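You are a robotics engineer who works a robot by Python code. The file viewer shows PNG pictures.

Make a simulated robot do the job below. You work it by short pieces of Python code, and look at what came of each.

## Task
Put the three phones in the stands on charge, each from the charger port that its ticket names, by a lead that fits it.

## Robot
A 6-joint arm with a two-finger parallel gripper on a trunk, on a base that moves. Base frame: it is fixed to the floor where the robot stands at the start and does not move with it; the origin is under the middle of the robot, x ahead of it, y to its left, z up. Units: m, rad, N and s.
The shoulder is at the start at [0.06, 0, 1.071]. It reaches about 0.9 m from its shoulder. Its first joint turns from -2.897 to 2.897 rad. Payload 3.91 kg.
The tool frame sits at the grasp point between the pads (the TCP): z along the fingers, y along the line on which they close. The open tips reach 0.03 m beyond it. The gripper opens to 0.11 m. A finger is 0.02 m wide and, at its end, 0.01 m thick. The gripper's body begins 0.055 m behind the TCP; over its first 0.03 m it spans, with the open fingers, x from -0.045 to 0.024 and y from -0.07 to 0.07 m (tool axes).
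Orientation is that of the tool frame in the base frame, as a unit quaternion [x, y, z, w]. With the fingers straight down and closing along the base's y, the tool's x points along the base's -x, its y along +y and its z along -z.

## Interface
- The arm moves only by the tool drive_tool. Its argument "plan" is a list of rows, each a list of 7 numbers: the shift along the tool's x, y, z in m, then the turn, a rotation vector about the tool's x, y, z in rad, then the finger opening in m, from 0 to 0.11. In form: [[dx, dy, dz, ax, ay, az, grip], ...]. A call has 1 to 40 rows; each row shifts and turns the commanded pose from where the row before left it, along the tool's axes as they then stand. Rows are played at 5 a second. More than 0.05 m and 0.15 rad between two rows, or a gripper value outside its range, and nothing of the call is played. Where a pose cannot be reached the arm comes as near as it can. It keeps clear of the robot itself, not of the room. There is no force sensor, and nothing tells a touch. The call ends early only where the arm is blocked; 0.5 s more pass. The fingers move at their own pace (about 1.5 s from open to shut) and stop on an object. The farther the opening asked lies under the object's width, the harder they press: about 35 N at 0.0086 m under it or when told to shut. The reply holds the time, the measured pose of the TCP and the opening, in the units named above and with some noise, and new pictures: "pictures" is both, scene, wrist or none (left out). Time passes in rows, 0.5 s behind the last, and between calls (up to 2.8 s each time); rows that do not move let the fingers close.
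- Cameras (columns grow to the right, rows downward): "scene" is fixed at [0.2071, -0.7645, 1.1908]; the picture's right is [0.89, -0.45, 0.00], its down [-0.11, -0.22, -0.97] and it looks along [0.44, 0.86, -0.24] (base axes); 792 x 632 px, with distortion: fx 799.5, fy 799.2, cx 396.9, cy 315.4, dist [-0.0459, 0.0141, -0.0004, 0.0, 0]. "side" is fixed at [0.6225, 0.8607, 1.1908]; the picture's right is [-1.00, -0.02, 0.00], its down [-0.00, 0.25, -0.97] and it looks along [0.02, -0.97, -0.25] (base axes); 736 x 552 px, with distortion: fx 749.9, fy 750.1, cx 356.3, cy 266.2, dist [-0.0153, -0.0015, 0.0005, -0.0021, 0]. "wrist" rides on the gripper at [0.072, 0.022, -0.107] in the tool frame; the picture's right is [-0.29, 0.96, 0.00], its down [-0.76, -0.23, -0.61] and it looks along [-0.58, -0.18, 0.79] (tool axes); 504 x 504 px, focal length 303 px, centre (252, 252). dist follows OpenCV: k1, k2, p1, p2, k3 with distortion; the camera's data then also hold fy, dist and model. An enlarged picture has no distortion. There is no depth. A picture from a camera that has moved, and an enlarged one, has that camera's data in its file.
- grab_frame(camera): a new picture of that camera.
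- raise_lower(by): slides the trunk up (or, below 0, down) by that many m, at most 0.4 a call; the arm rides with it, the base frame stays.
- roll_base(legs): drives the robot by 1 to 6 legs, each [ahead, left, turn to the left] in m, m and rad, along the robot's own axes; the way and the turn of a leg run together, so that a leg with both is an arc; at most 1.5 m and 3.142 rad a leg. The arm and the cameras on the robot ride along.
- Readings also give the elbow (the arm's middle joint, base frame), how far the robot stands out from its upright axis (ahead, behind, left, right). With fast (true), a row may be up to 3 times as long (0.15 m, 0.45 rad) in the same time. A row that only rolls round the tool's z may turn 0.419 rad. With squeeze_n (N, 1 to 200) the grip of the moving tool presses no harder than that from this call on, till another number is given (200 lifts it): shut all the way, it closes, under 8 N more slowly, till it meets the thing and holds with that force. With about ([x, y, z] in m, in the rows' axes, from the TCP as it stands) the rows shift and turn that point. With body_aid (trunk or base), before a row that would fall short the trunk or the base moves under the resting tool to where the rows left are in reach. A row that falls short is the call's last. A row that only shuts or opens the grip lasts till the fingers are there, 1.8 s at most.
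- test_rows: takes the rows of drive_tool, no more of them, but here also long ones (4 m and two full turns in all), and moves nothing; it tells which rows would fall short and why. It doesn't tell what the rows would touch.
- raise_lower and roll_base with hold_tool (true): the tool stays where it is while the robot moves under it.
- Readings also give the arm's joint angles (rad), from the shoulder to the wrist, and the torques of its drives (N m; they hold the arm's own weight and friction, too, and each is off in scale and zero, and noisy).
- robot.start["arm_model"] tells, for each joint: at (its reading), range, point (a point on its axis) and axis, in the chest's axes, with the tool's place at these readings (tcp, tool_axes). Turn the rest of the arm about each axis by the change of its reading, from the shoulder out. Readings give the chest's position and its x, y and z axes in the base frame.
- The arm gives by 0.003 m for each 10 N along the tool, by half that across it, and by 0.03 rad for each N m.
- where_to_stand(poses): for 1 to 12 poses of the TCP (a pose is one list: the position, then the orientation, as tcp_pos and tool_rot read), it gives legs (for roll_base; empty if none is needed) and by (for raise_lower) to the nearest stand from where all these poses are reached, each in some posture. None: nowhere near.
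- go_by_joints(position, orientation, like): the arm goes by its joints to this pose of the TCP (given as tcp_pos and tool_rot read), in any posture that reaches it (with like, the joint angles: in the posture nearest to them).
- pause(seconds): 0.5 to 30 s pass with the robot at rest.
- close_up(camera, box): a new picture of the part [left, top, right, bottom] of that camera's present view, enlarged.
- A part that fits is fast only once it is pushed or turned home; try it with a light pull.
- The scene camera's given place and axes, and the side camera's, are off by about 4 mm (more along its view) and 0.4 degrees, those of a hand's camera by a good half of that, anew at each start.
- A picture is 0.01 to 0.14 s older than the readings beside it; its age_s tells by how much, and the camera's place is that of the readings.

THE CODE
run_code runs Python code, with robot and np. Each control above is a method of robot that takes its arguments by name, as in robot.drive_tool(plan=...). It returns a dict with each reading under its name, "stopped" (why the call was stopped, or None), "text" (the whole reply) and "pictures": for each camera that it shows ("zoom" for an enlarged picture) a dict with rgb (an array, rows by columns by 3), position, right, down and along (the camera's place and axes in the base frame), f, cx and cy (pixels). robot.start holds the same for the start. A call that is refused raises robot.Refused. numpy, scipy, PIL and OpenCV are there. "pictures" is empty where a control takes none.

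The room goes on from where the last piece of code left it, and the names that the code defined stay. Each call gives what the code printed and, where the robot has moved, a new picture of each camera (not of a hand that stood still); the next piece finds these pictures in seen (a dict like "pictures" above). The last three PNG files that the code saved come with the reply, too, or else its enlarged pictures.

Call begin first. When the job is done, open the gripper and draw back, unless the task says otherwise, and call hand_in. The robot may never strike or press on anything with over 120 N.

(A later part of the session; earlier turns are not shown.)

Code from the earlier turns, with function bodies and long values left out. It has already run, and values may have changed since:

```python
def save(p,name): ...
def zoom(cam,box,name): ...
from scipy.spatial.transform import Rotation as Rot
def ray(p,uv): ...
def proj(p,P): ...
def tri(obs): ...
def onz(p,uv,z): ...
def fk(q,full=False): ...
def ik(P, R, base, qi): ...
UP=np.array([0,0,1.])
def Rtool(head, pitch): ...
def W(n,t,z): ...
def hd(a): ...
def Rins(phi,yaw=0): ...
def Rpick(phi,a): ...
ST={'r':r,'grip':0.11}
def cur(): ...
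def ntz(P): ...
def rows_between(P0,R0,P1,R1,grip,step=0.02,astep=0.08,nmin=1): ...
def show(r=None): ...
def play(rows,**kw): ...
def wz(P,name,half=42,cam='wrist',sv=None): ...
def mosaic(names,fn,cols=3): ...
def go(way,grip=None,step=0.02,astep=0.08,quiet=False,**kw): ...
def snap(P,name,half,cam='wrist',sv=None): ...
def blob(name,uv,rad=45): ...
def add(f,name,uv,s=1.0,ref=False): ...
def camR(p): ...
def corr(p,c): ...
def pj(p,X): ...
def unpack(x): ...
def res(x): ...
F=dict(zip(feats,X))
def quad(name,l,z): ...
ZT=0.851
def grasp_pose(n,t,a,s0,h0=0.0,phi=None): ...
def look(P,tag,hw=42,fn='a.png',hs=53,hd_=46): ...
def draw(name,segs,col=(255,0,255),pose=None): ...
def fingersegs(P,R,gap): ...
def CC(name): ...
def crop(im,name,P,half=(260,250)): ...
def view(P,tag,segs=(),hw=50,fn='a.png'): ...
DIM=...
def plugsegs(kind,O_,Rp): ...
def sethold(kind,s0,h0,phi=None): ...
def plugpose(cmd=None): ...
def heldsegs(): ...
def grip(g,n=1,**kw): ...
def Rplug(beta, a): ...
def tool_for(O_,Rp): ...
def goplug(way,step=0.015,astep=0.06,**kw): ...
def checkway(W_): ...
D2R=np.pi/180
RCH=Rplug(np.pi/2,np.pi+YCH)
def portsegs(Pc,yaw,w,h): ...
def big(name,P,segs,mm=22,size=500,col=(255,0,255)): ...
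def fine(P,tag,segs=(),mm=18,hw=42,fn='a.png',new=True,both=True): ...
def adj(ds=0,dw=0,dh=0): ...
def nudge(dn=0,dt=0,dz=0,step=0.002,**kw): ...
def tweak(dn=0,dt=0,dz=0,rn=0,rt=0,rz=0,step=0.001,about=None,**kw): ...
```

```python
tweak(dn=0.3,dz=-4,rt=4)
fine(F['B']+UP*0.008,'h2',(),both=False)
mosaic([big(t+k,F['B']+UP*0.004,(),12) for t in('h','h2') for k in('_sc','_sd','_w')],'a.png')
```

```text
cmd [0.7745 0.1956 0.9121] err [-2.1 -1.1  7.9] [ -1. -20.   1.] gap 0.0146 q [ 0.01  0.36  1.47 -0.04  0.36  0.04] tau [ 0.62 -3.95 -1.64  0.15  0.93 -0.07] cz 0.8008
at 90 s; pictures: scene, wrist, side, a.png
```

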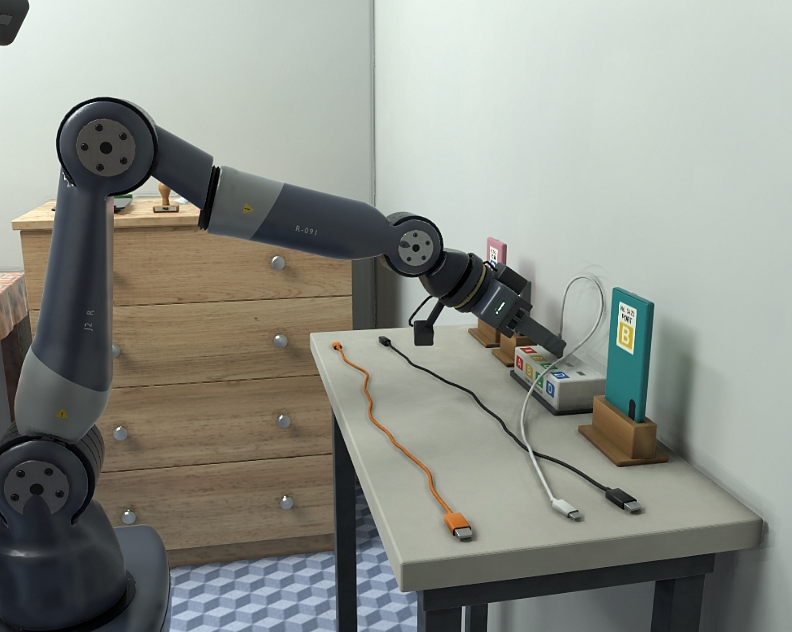

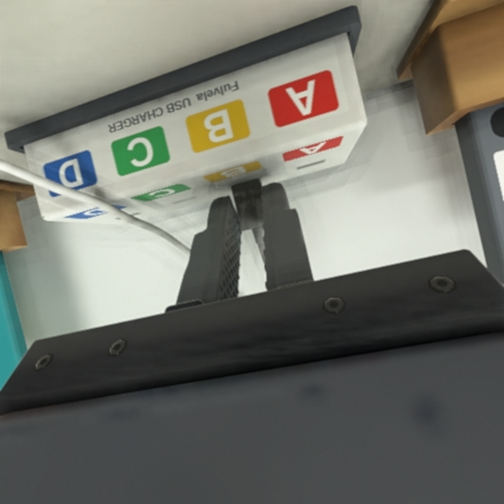

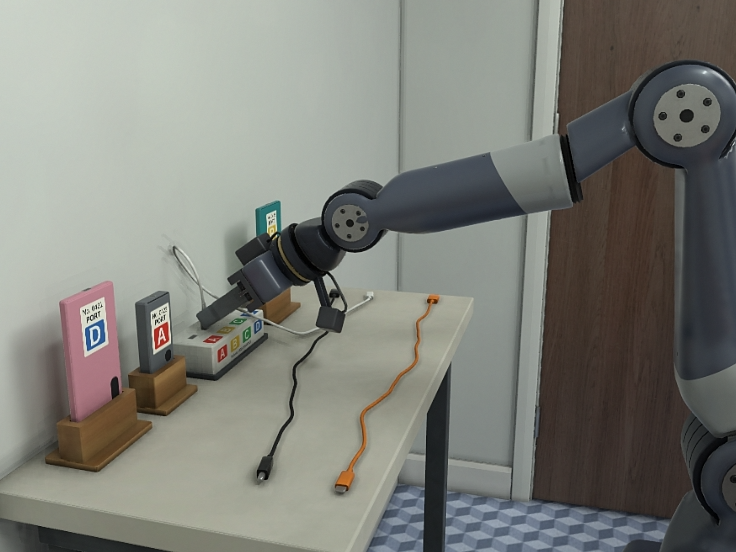

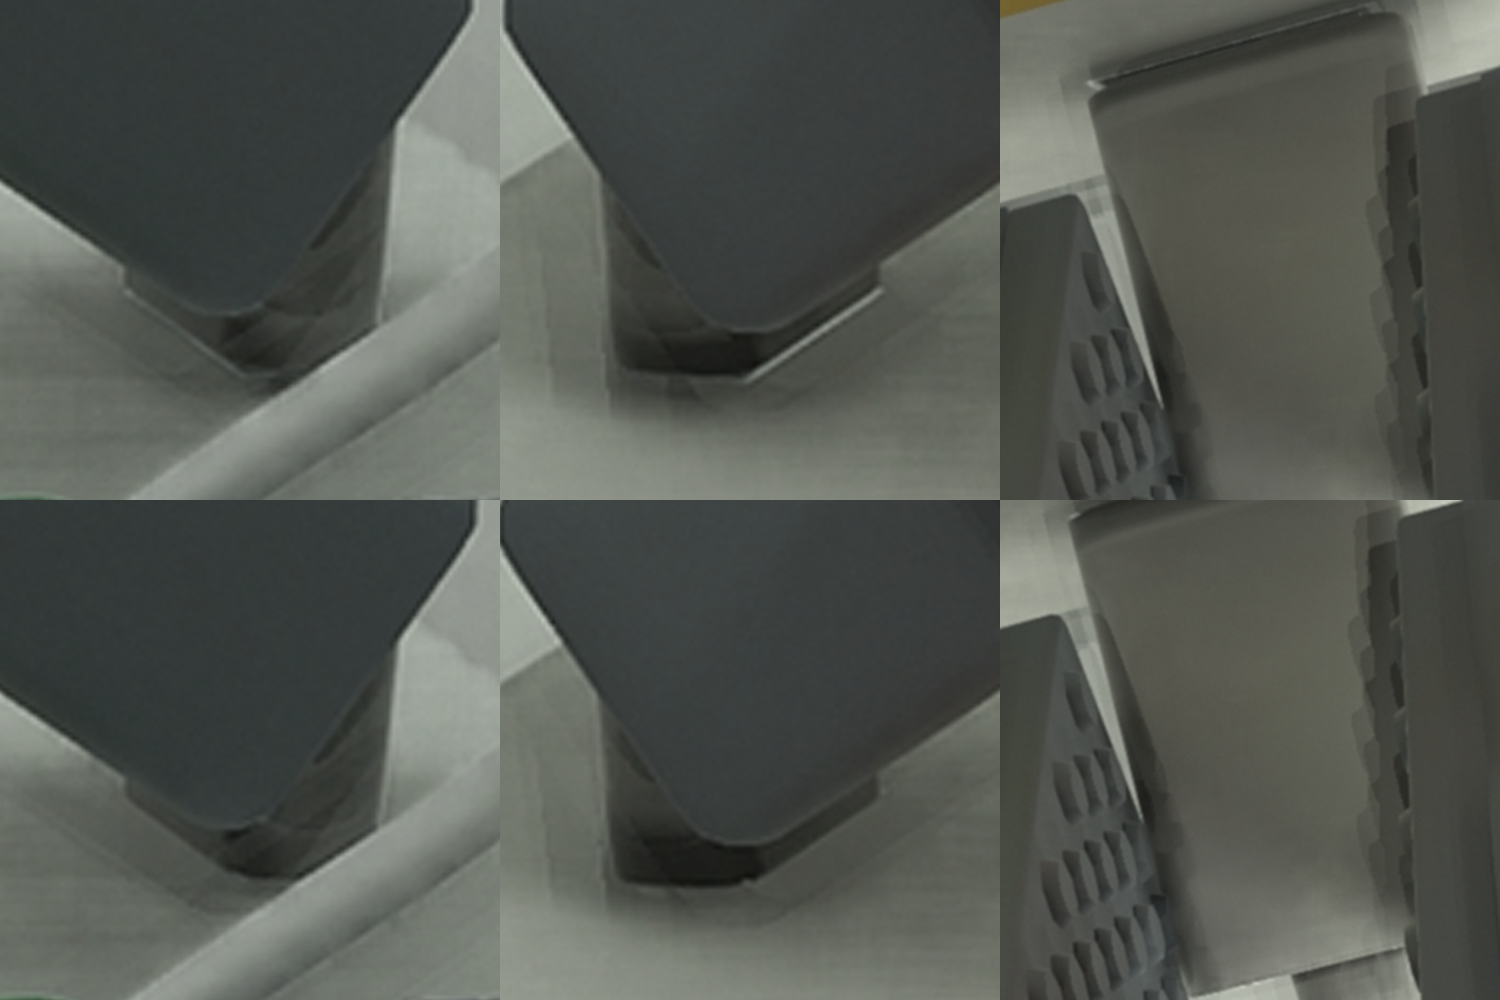

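```python
tweak(dn=0.5,dz=-3,rt=5)
look(F['B']+UP*0.002,'h3')
mosaic([big(t+k,F['B']+UP*0.004,(),12) for t in('h2','h3') for k in('_sc','_sd','_w')],'a.png')
```

```text
cmd [0.7752 0.1956 0.9092] err [-2.4 -1.1 10.4] [  0. -30.   3.] gap 0.0146 q [ 0.01  0.36  1.48 -0.04  0.34  0.04] tau [ 0.38 -1.97  1.28  0.09  1.73 -0.03] cz 0.8008
at 91 s; pictures: scene, wrist, side, a.png
```

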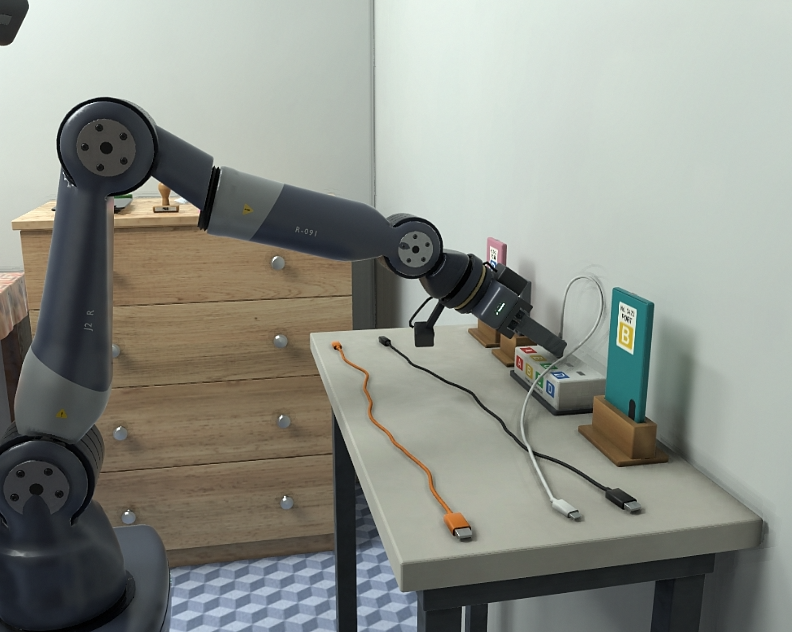

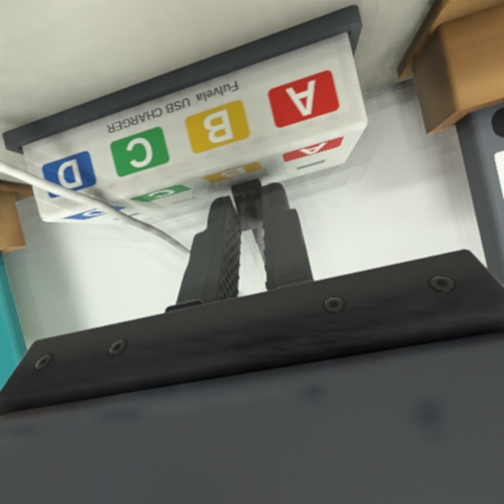

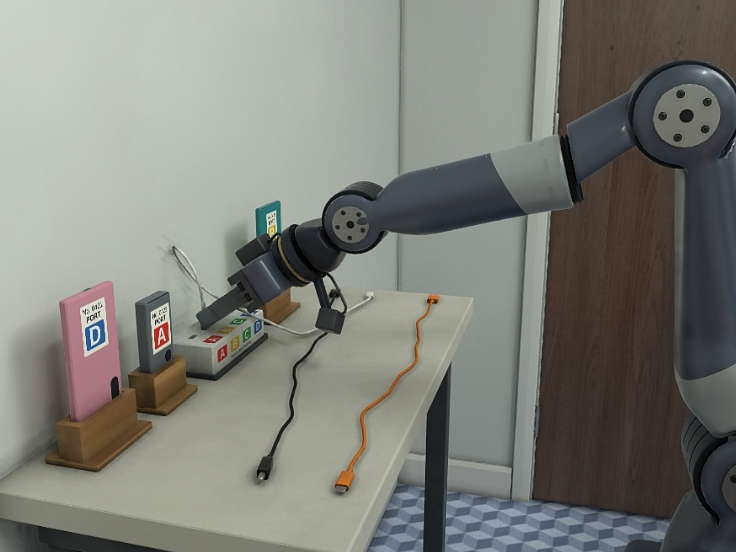

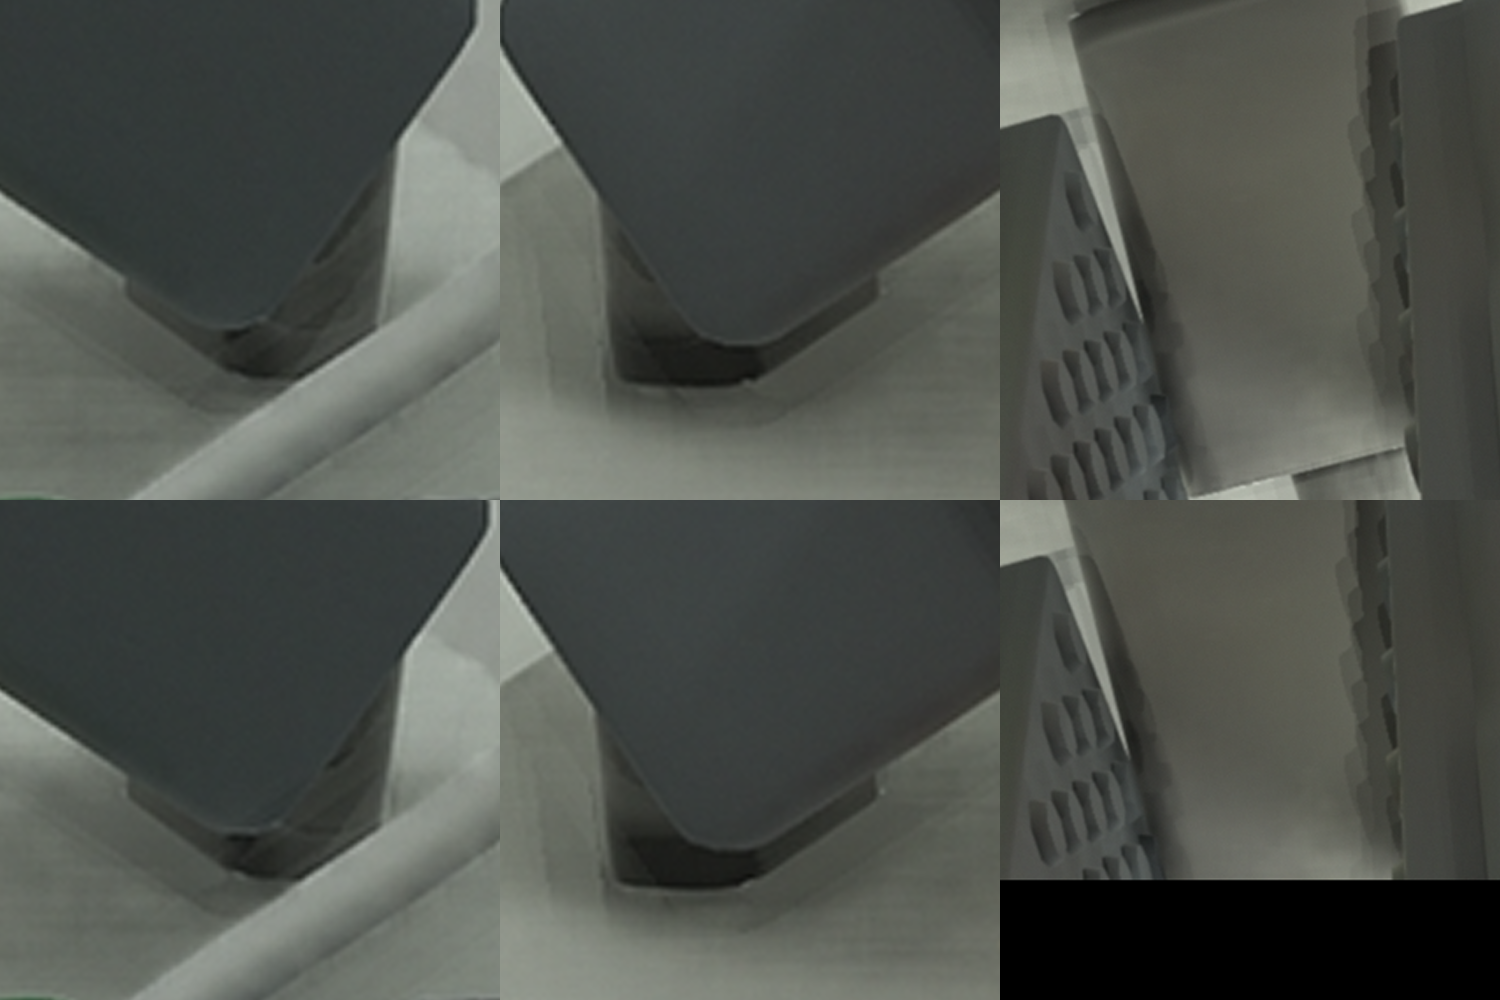

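```python
Rn=tool_for(F['B'],RCH)[1]
go([(W(0.7720,0.1952,0.9195),Rn)],step=0.002,astep=0.01)
look(F['B']+UP*0.002,'h2')
nudge(dz=2.5,step=0.001)
look(F['B']+UP*0.002,'h3')
nudge(dz=-2.5,step=0.001)
mosaic([big(t+k,F['B']+UP*0.006,(),14) for t in('h2','h3') for k in('_sc','_sd','_w')],'a.png')
```

```text
cmd [0.772  0.1952 0.9195] err [ 0.8 -0.5  0.2] [-4. -2. -6.] gap 0.0146 q [ 0.    0.35  1.48 -0.07  0.34  0.07] tau [ 0.88 -9.98 -9.02 -0.07 -0.4  -0.05] cz 0.8015
cmd [0.772  0.1952 0.922 ] err [ 0.5 -0.7 -2. ] [-3.  3. -5.] gap 0.0146 q [ 0.    0.35  1.48 -0.06  0.36  0.07] tau [  0.53 -11.21 -12.16   0.    -1.03  -0.11] cz 0.8015
cmd [0.772  0.1952 0.9195] err [ 0.4 -0.6  0.4] [-3. -4. -3.] gap 0.0146 q [ 0.    0.35  1.48 -0.06  0.35  0.07] tau [  0.74 -10.55  -9.22  -0.11  -0.7   -0.01] cz 0.8016
at 94 s; pictures: scene, wrist, side, a.png
```

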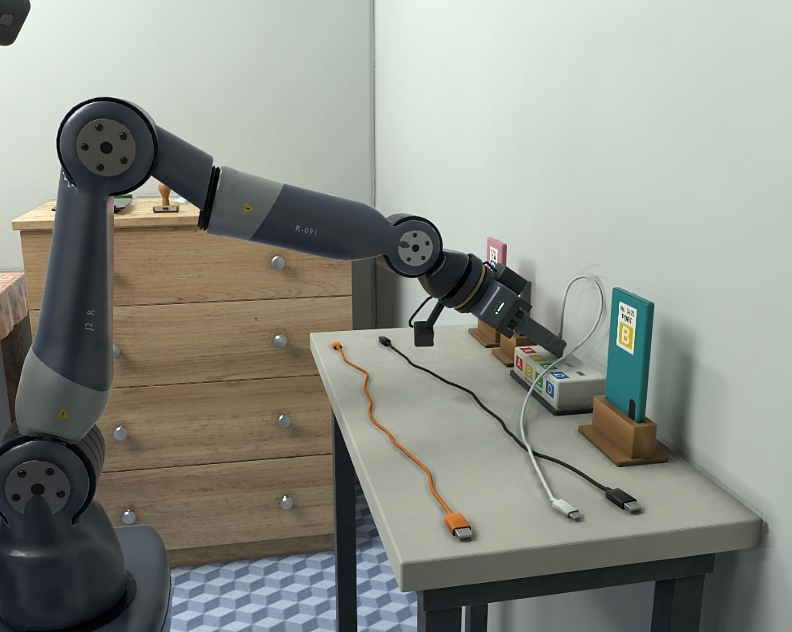

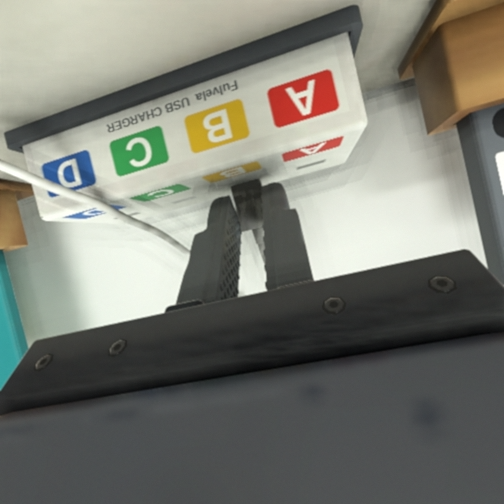

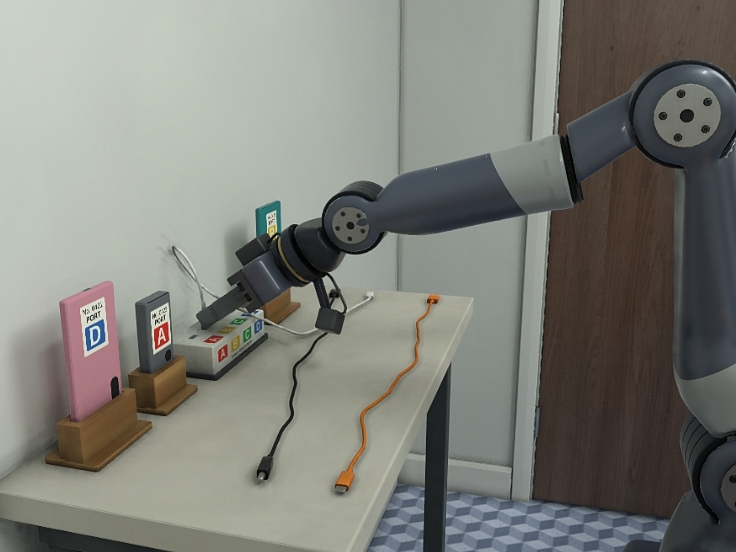

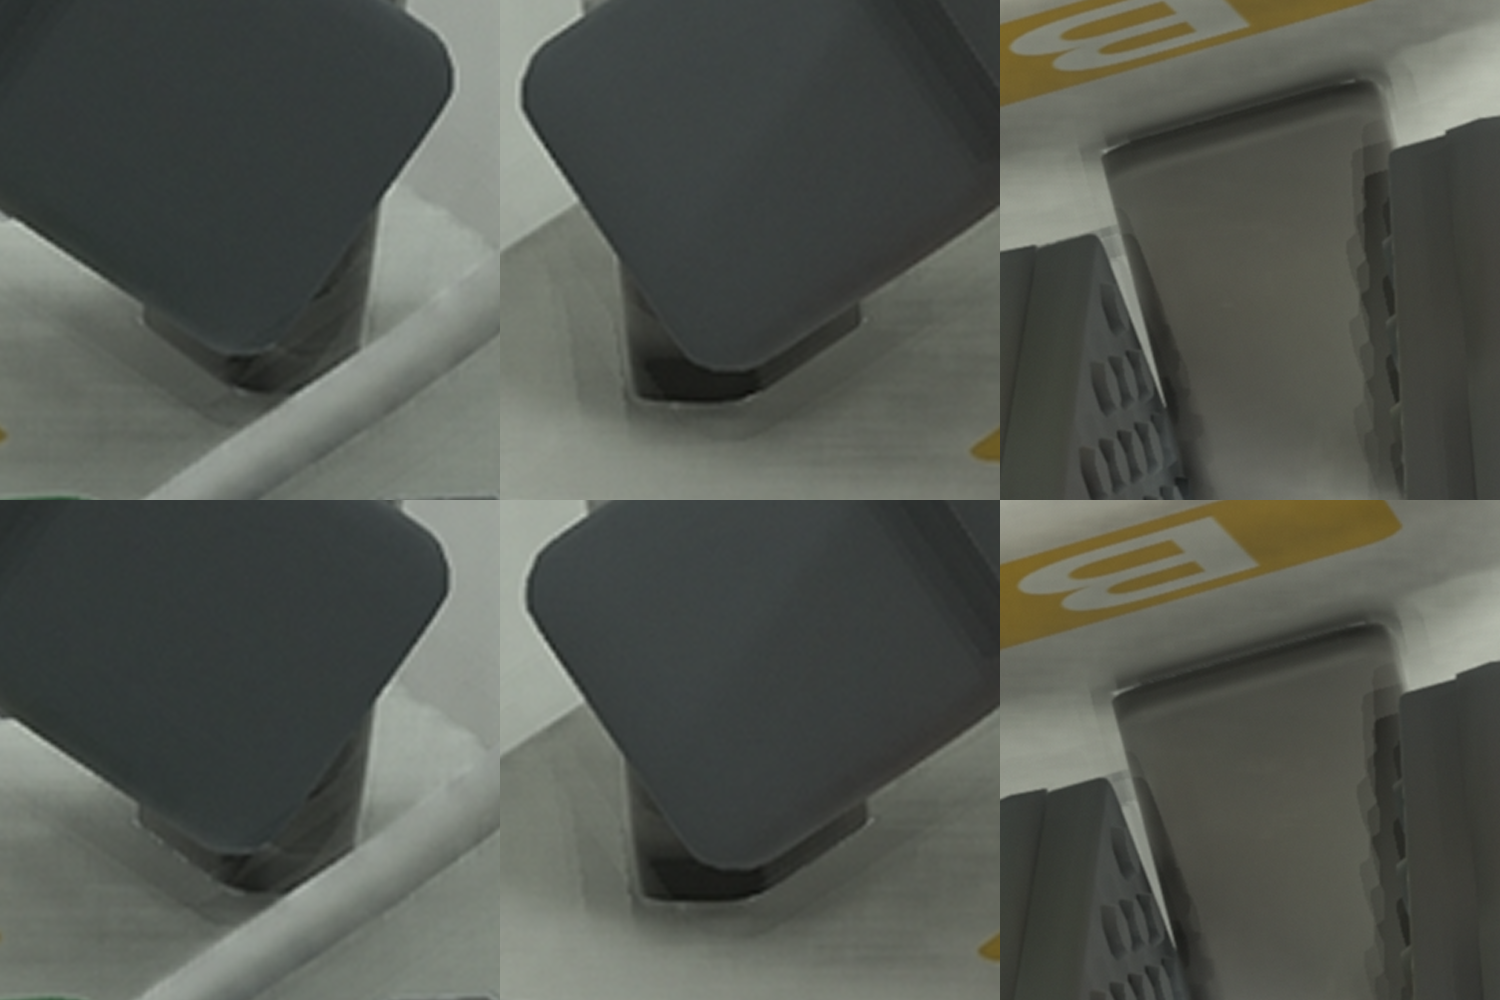

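```python
grip(0.025,3)
P,R=ST['cmd']
go([(P-R[:,2]*0.04,R)],step=0.008)
go([(P-R[:,2]*0.09+UP*0.03,R)],step=0.02)
fine(F['B']+UP*0.012,'h',plugsegs('A',F['B'],RCH),mm=24)
```

```text
gap 0.025 None
cmd [0.7392 0.196  0.9424] err [ 0.8 -0.5 -0.4] [-4. -1. -3.] gap 0.025 q [ 0.    0.25  1.54 -0.06  0.39  0.07] tau [  0.66  -9.43 -11.     0.05  -0.84  -0.05] cz 0.8016
cmd [0.6983 0.1969 1.0011] err [-0.4 -1.1 -0.7] [-4. -1. -3.] gap 0.025 q [-0.    0.1   1.52 -0.05  0.55  0.06] tau [  0.09  -6.85 -11.34  -0.08  -0.96   0.06] cz 0.8016
at 99 s; pictures: scene, wrist, side, a.png
```

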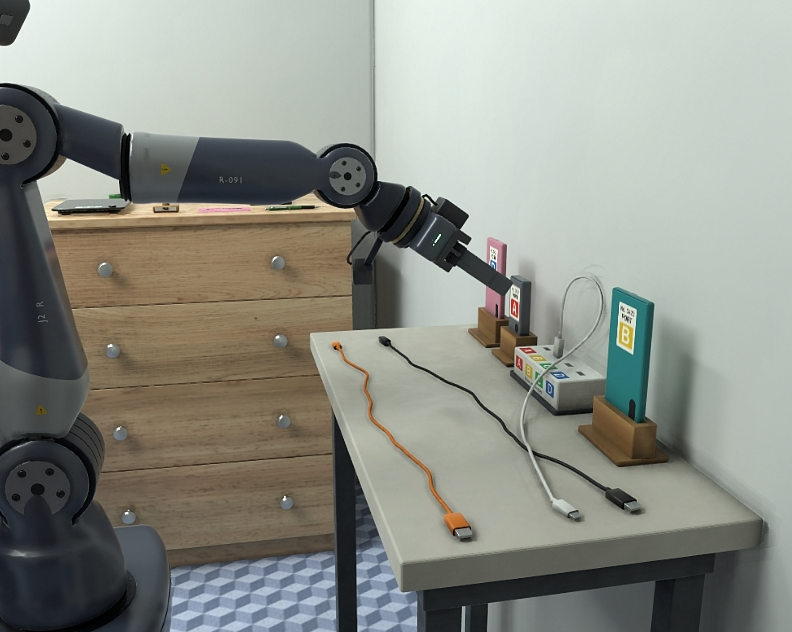

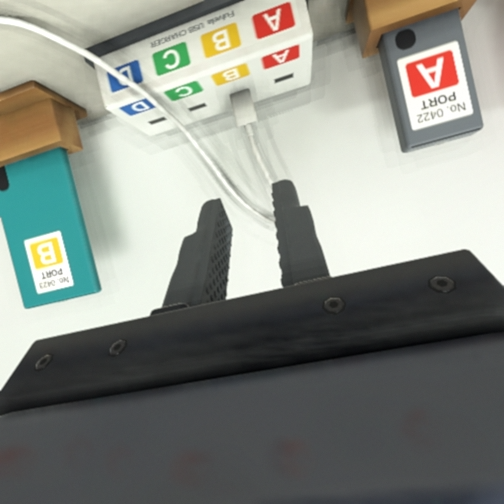

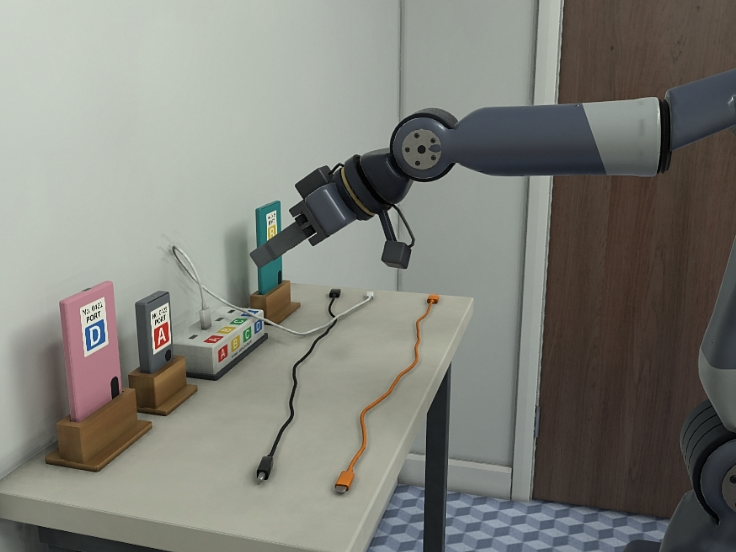

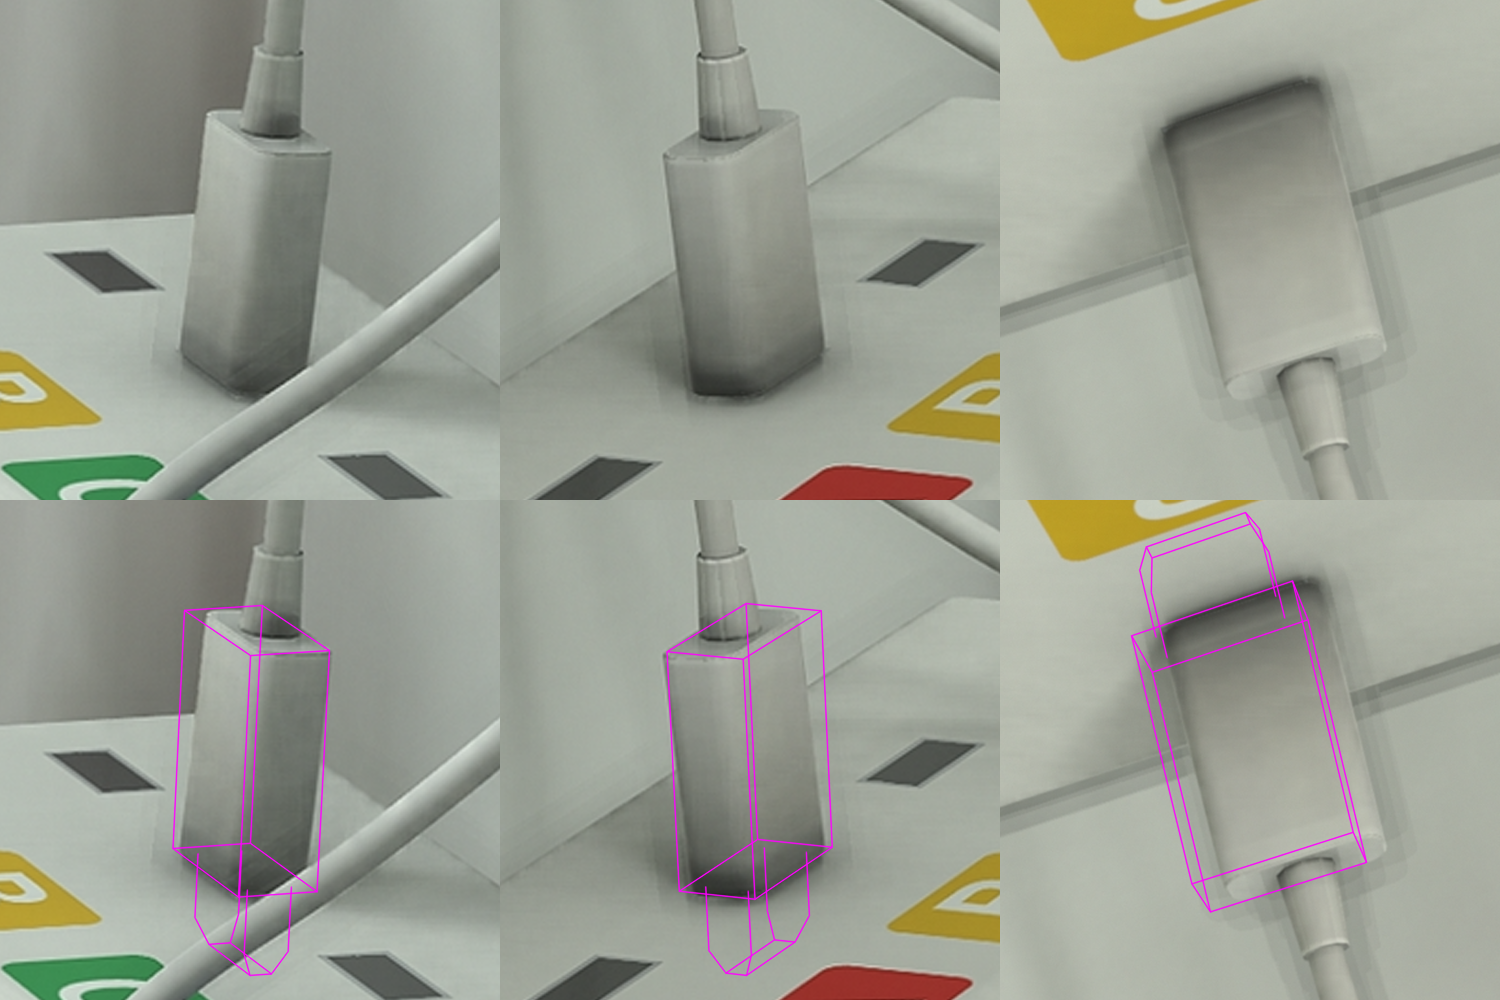

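```python
def gochk(way,**kw):
    P,R=ST['cmd']; W_=[]
    for P1,R1 in way:
        rv=Rot.from_matrix(R.T@R1).as_rotvec(); n=int(max(1,np.ceil(np.linalg.norm(P1-P)/0.03),np.ceil(np.linalg.norm(rv)/0.1)))
        for i in range(1,n+1): W_.append((P+(P1-P)*i/n,R@Rot.from_rotvec(rv*i/n).as_matrix()))
        P,R=P1,R1
    checkway(W_); return go(W_,step=0.045,astep=0.14,**kw)
G=grasp_pose(0.674,-0.122,-80*D2R,-0.017,0.0003)
gochk([(W(0.65,0.1,1.02),Rins(60*D2R,-0.5)),(W(0.65,-0.06,0.98),Rpick(15*D2R,-80*D2R)),(G[0]+UP*0.03,G[1])],grip=0.028)
look(W(0.674,-0.112,0.855),'g',hw=50)
mosaic(['g_sc','g_w'],'a.png')
```

```text
q min [ 0.01  0.11  0.78 -0.55  0.66 -2.21] max [ 0.43  0.55  1.48 -0.02  1.66  0.38] err 0.0
cmd [ 0.6695 -0.0964  0.9116] err [ 1.2 -0.7 -1.6] [ 4. -2.  2.] gap 0.0275 q [ 0.38  0.54  1.09 -0.54  1.21 -2.01] tau [ -0.03 -12.91 -10.12  -0.74  -0.22  -0.06] cz 0.8016
at 106 s; pictures: scene, wrist, side, a.png
```

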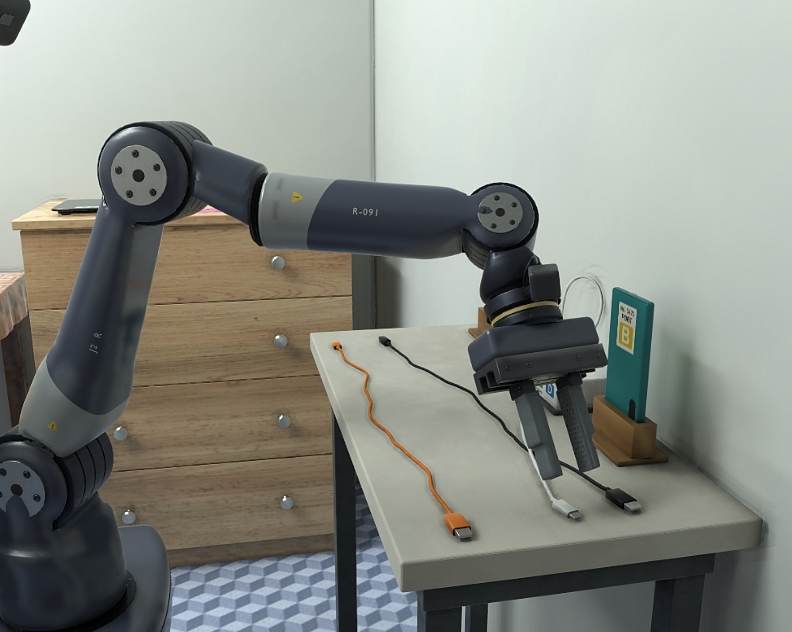

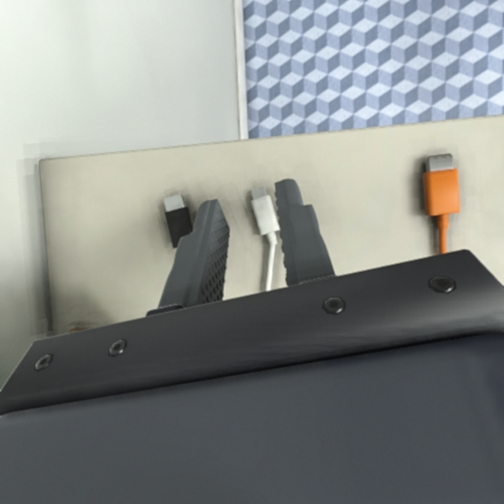

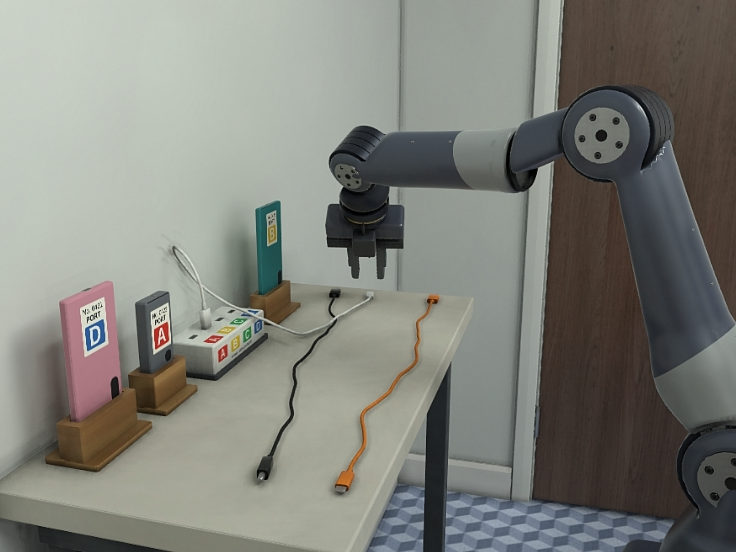

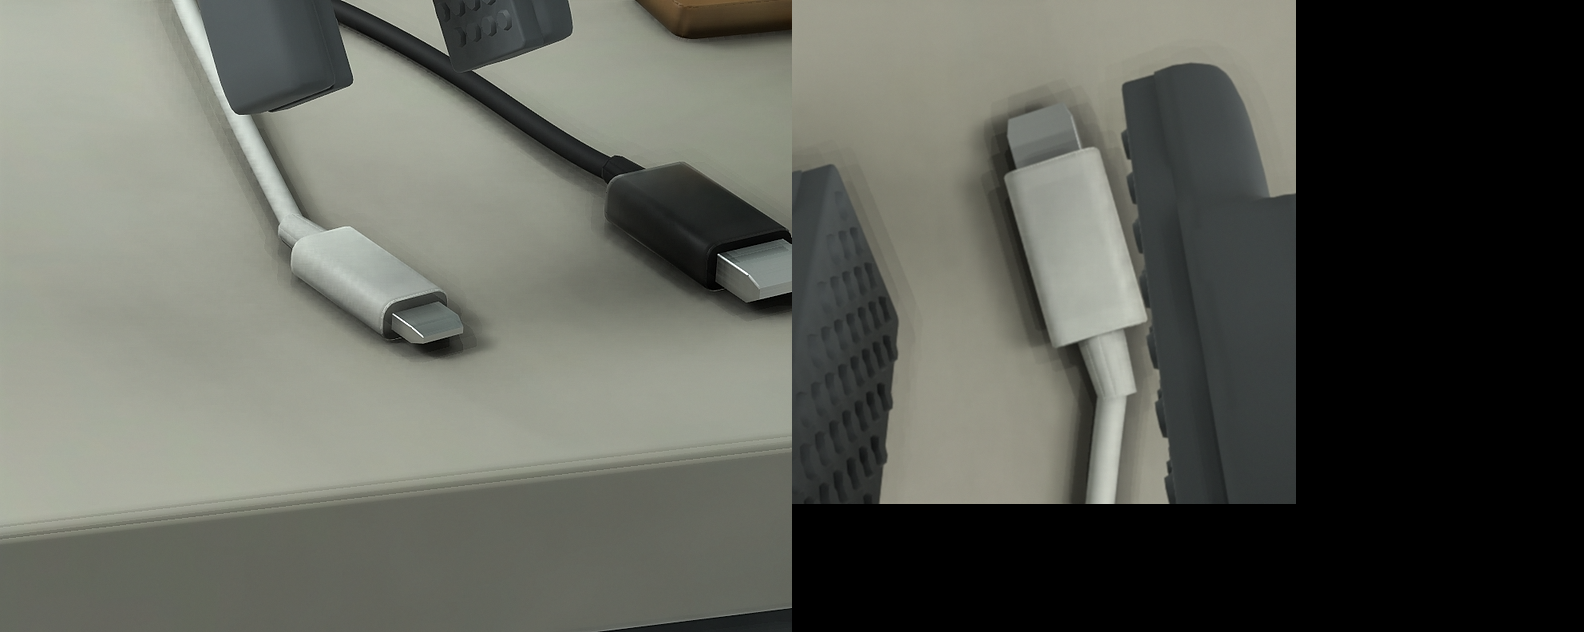

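```python
def plug_from_quad(name,l,z):
    Q=np.array([ntz(onz(CC(name),uv,z)) for uv in l]); fr=(Q[0]+Q[1])/2; re=(Q[2]+Q[3])/2; d=fr-re
    a=np.arctan2(d[1],d[0]); print('front',fr,'a',np.degrees(a),'L',np.linalg.norm(d),'w',np.linalg.norm(Q[1]-Q[0]),np.linalg.norm(Q[2]-Q[3])); return fr[0],fr[1],a
pn,pt,pa=plug_from_quad('g_w',[(212,174),(305,148),(353,320),(266,348)],0.8560)
print(ntz(onz(CC('g_sc'),(437,335),0.8545)),ntz(onz(CC('g_sc'),(291,226),0.8545)),ntz(onz(CC('g_w'),(325,395),0.8545)))
def flat(kind,n,t,a): 
    d=hd(a); return plugsegs(kind,W(n,t,ZT+DIM[kind]['h']/2),Rplug(0,a))
G=grasp_pose(pn,pt,pa,-0.017,0.0003)
go([(G[0]+UP*0.015,G[1]),G],step=0.008)
fine(W(pn,pt,0.856)-hd(pa)*0.008,'g',flat('C',pn,pt,pa)+fingersegs(*ST['cmd'],0.028),mm=25,hw=55)
```

```text
front [ 0.6714 -0.1209  0.856 ] a -77.16910156701266 L 0.02178079358137167 w 0.011701311891128045 0.011080765100332545
[ 0.6725 -0.1281  0.8545] [ 0.6658 -0.0923  0.8545] [ 0.6653 -0.0921  0.8545]
cmd [ 0.6657 -0.0955  0.8816] err [ 0.2 -2.1 -0.4] [-1. -1.  0.] gap 0.0275 q [ 0.39  0.53  1.2  -0.56  1.1  -2.  ] tau [  0.46 -13.    -9.83  -0.71  -0.3   -0.05] cz 0.8016
at 107 s; pictures: scene, wrist, side, a.png
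```

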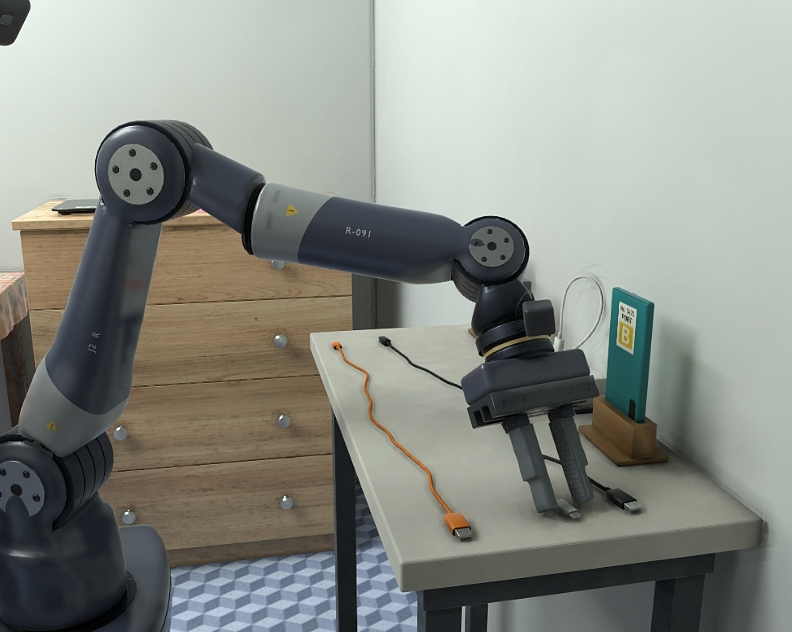

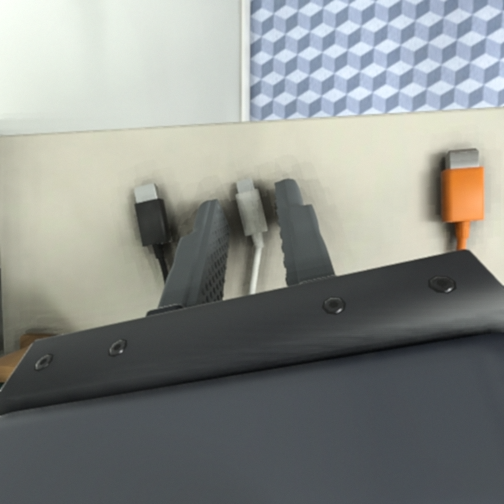

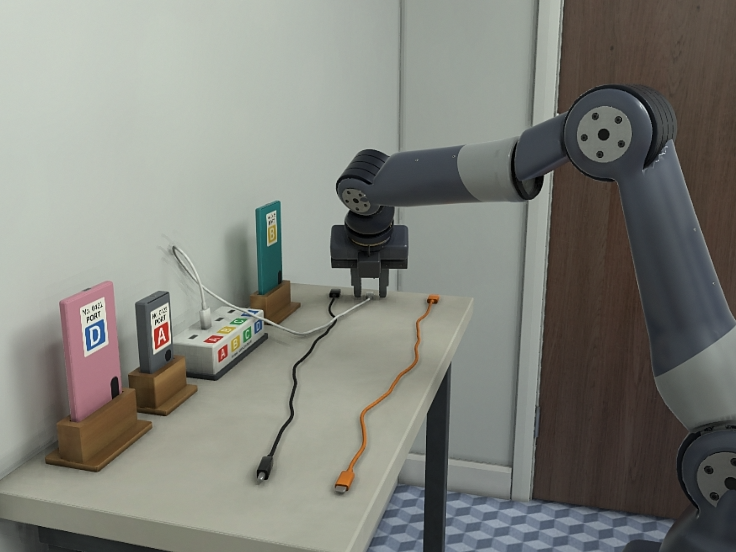

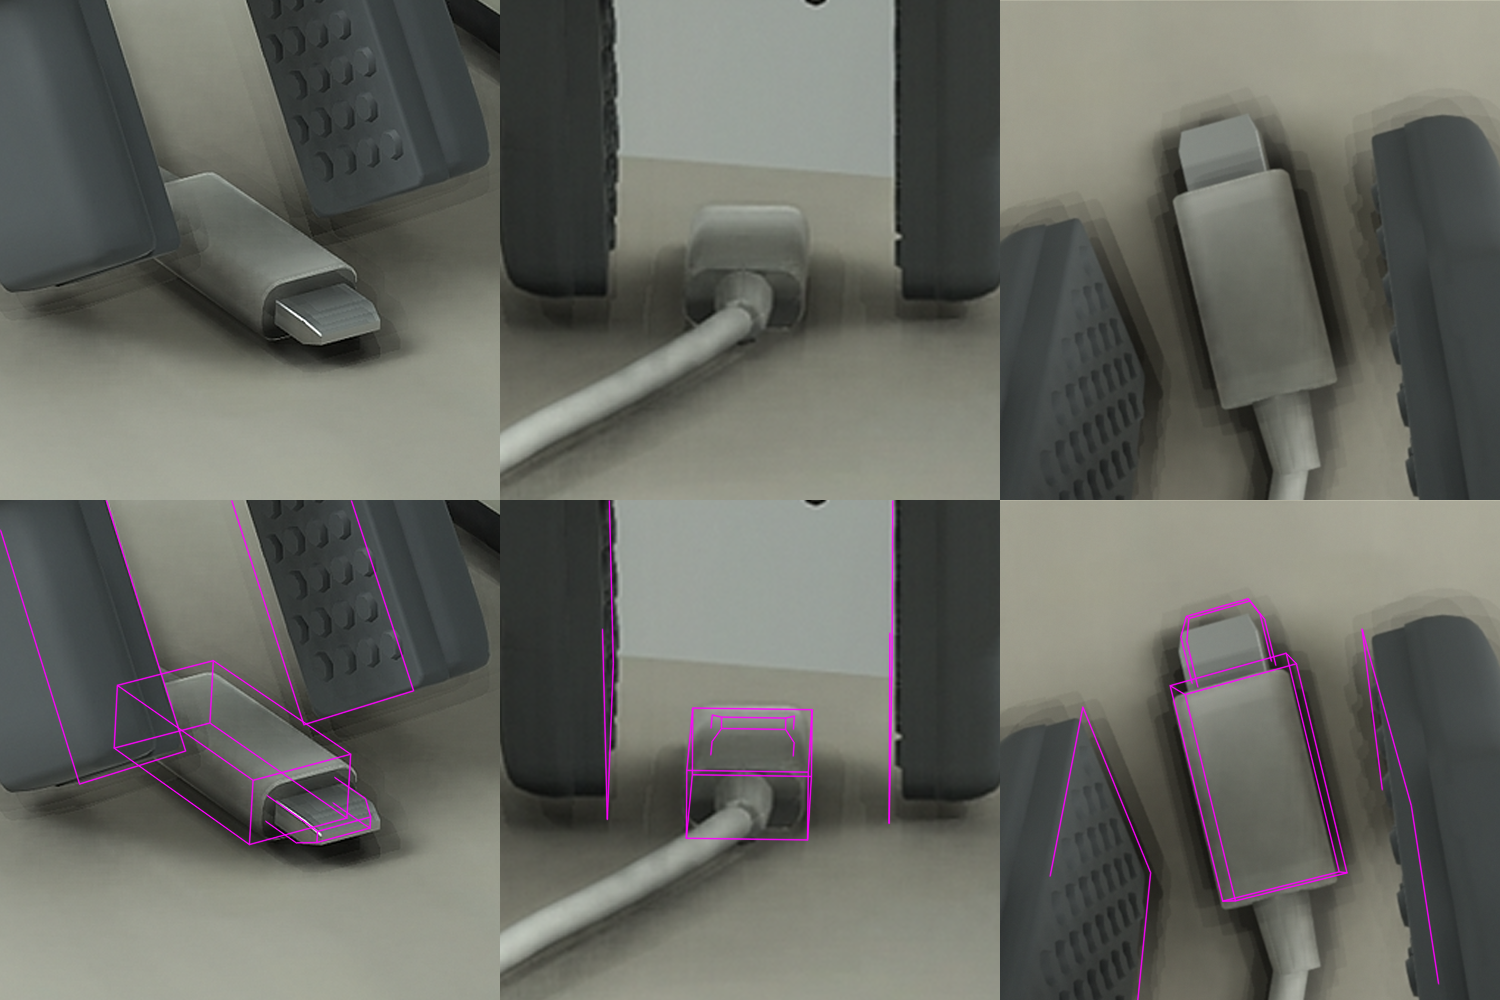

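```python
G=grasp_pose(pn,pt,pa,-0.0178,-0.0005)
go([G],step=0.002)
grip(0.0,2)
sethold('C',-0.017,0.0)
P,R=ST['cmd']; go([(P+UP*0.03,R)],step=0.01)
fine(plugpose()[0]-hd(pa)*0.004,'h',heldsegs(),mm=20)
```

```text
cmd [ 0.6655 -0.0947  0.8808] err [-0.1 -1.4 -1. ] [-1. -1.  0.] gap 0.0275 q [ 0.38  0.53  1.2  -0.56  1.1  -2.  ] tau [  0.09 -12.71  -9.44  -0.7   -0.28   0.02] cz 0.8016
gap 0.0111 None
cmd [ 0.6655 -0.0947  0.9108] err [ 0.6 -2.2  0.2] [-3.  3. -1.] gap 0.0111 q [ 0.38  0.52  1.13 -0.54  1.18 -2.05] tau [  0.31 -12.05  -9.94  -0.78  -0.37   0.01] cz 0.8016
at 110 s; pictures: scene, wrist, side, a.png
```

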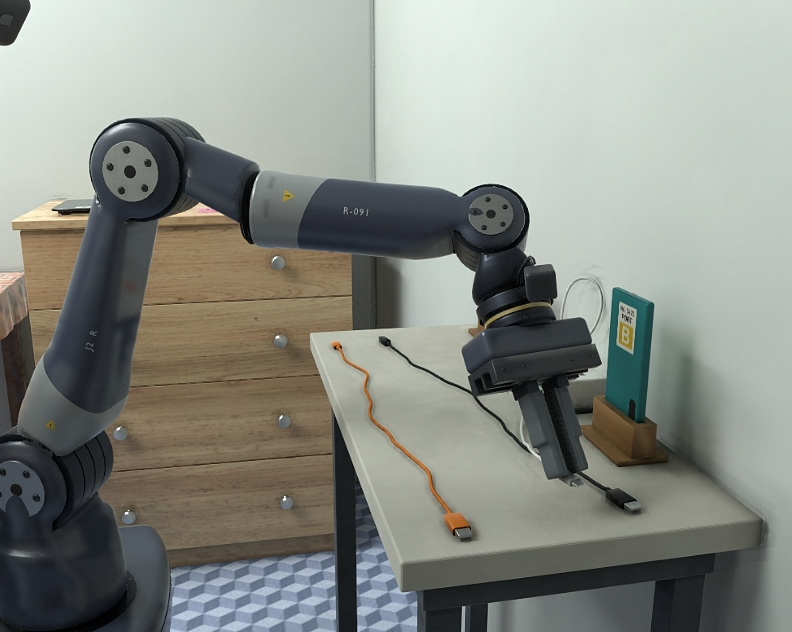

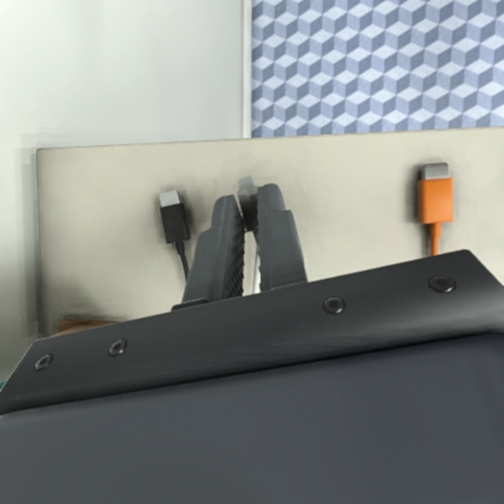

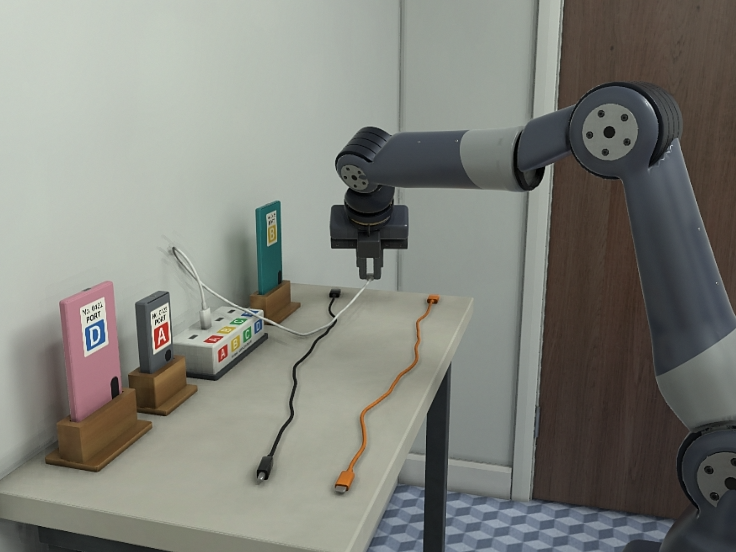

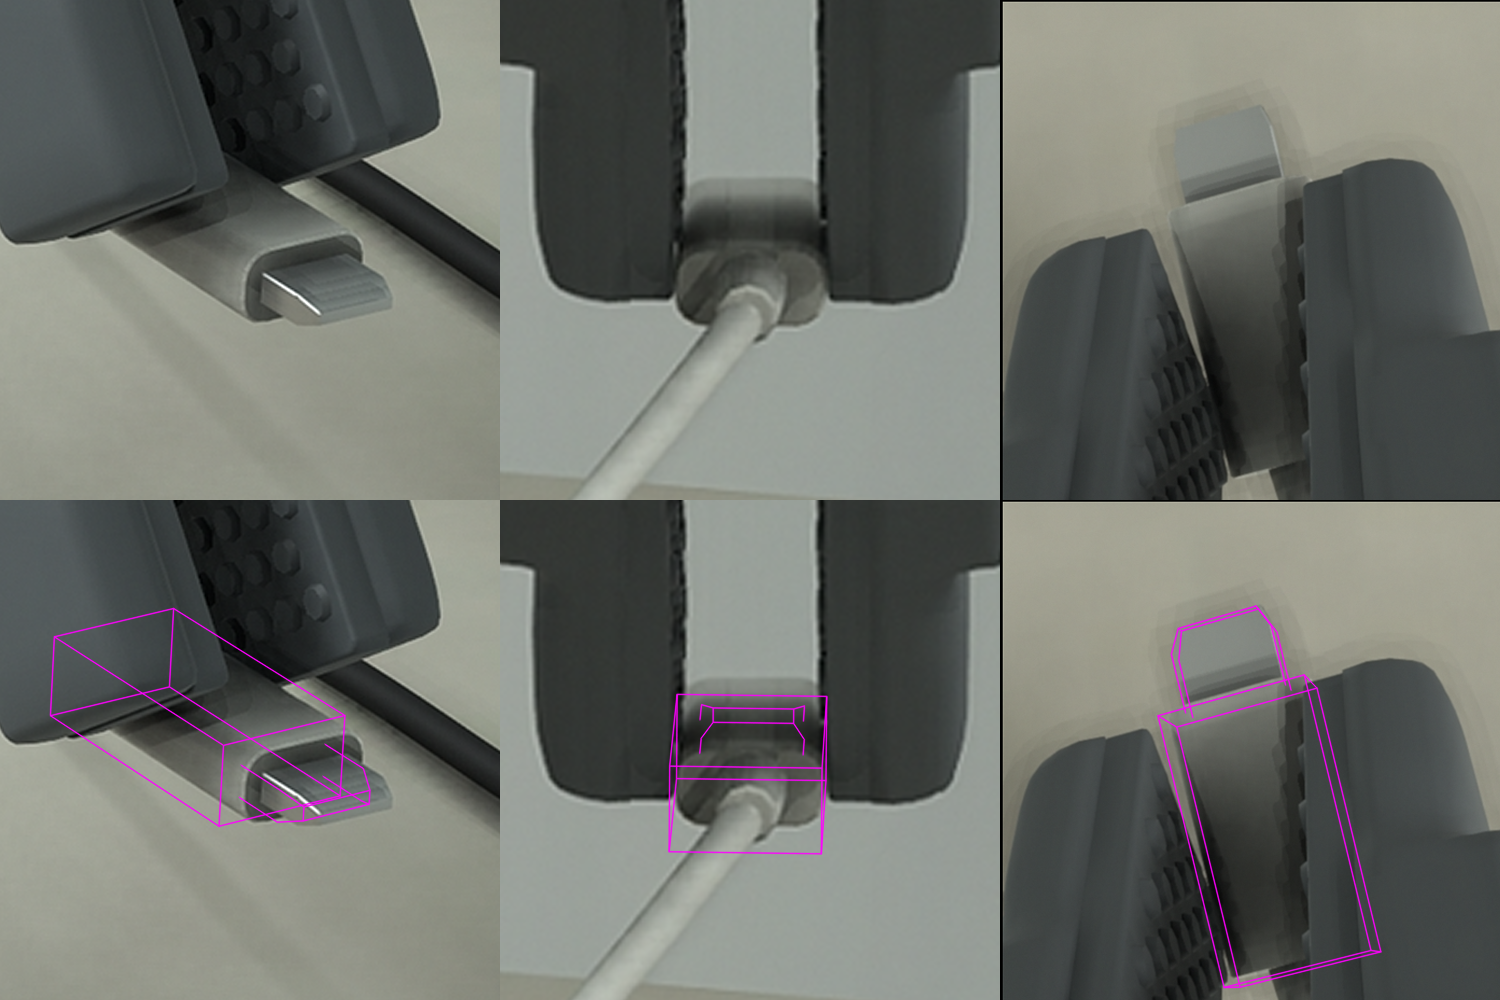

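```python
DIM['C'].update(h=.0064,w=.0115)
YTE=-0.033
RTE=Rplug(np.pi/2,np.pi+YTE)
goplug([(W(0.66,-0.09,0.93),Rplug(20*D2R,-85*D2R)),(W(0.66,-0.03,0.96),Rplug(62*D2R,-120*D2R)),(W(0.68,0.02,1.0),Rplug(88*D2R,-165*D2R)),(W(0.72,0.06,1.05),RTE)])
```

```text
q min [ 0.38  0.16  0.55 -0.48  0.85 -2.14] max [ 0.68  0.68  1.31  0.78  1.91 -0.46] err 0.0
cmd [0.6932 0.0609 1.076 ] err [ 0.1 -2.3 -0.5] [-4.  5.  2.] gap 0.0111 q [ 0.38  0.15  1.24  0.38  0.85 -0.47] tau [  0.77  -7.81 -10.76   0.49  -0.83  -0.05] cz 0.8016
at 120 s; pictures: scene, wrist, side
```

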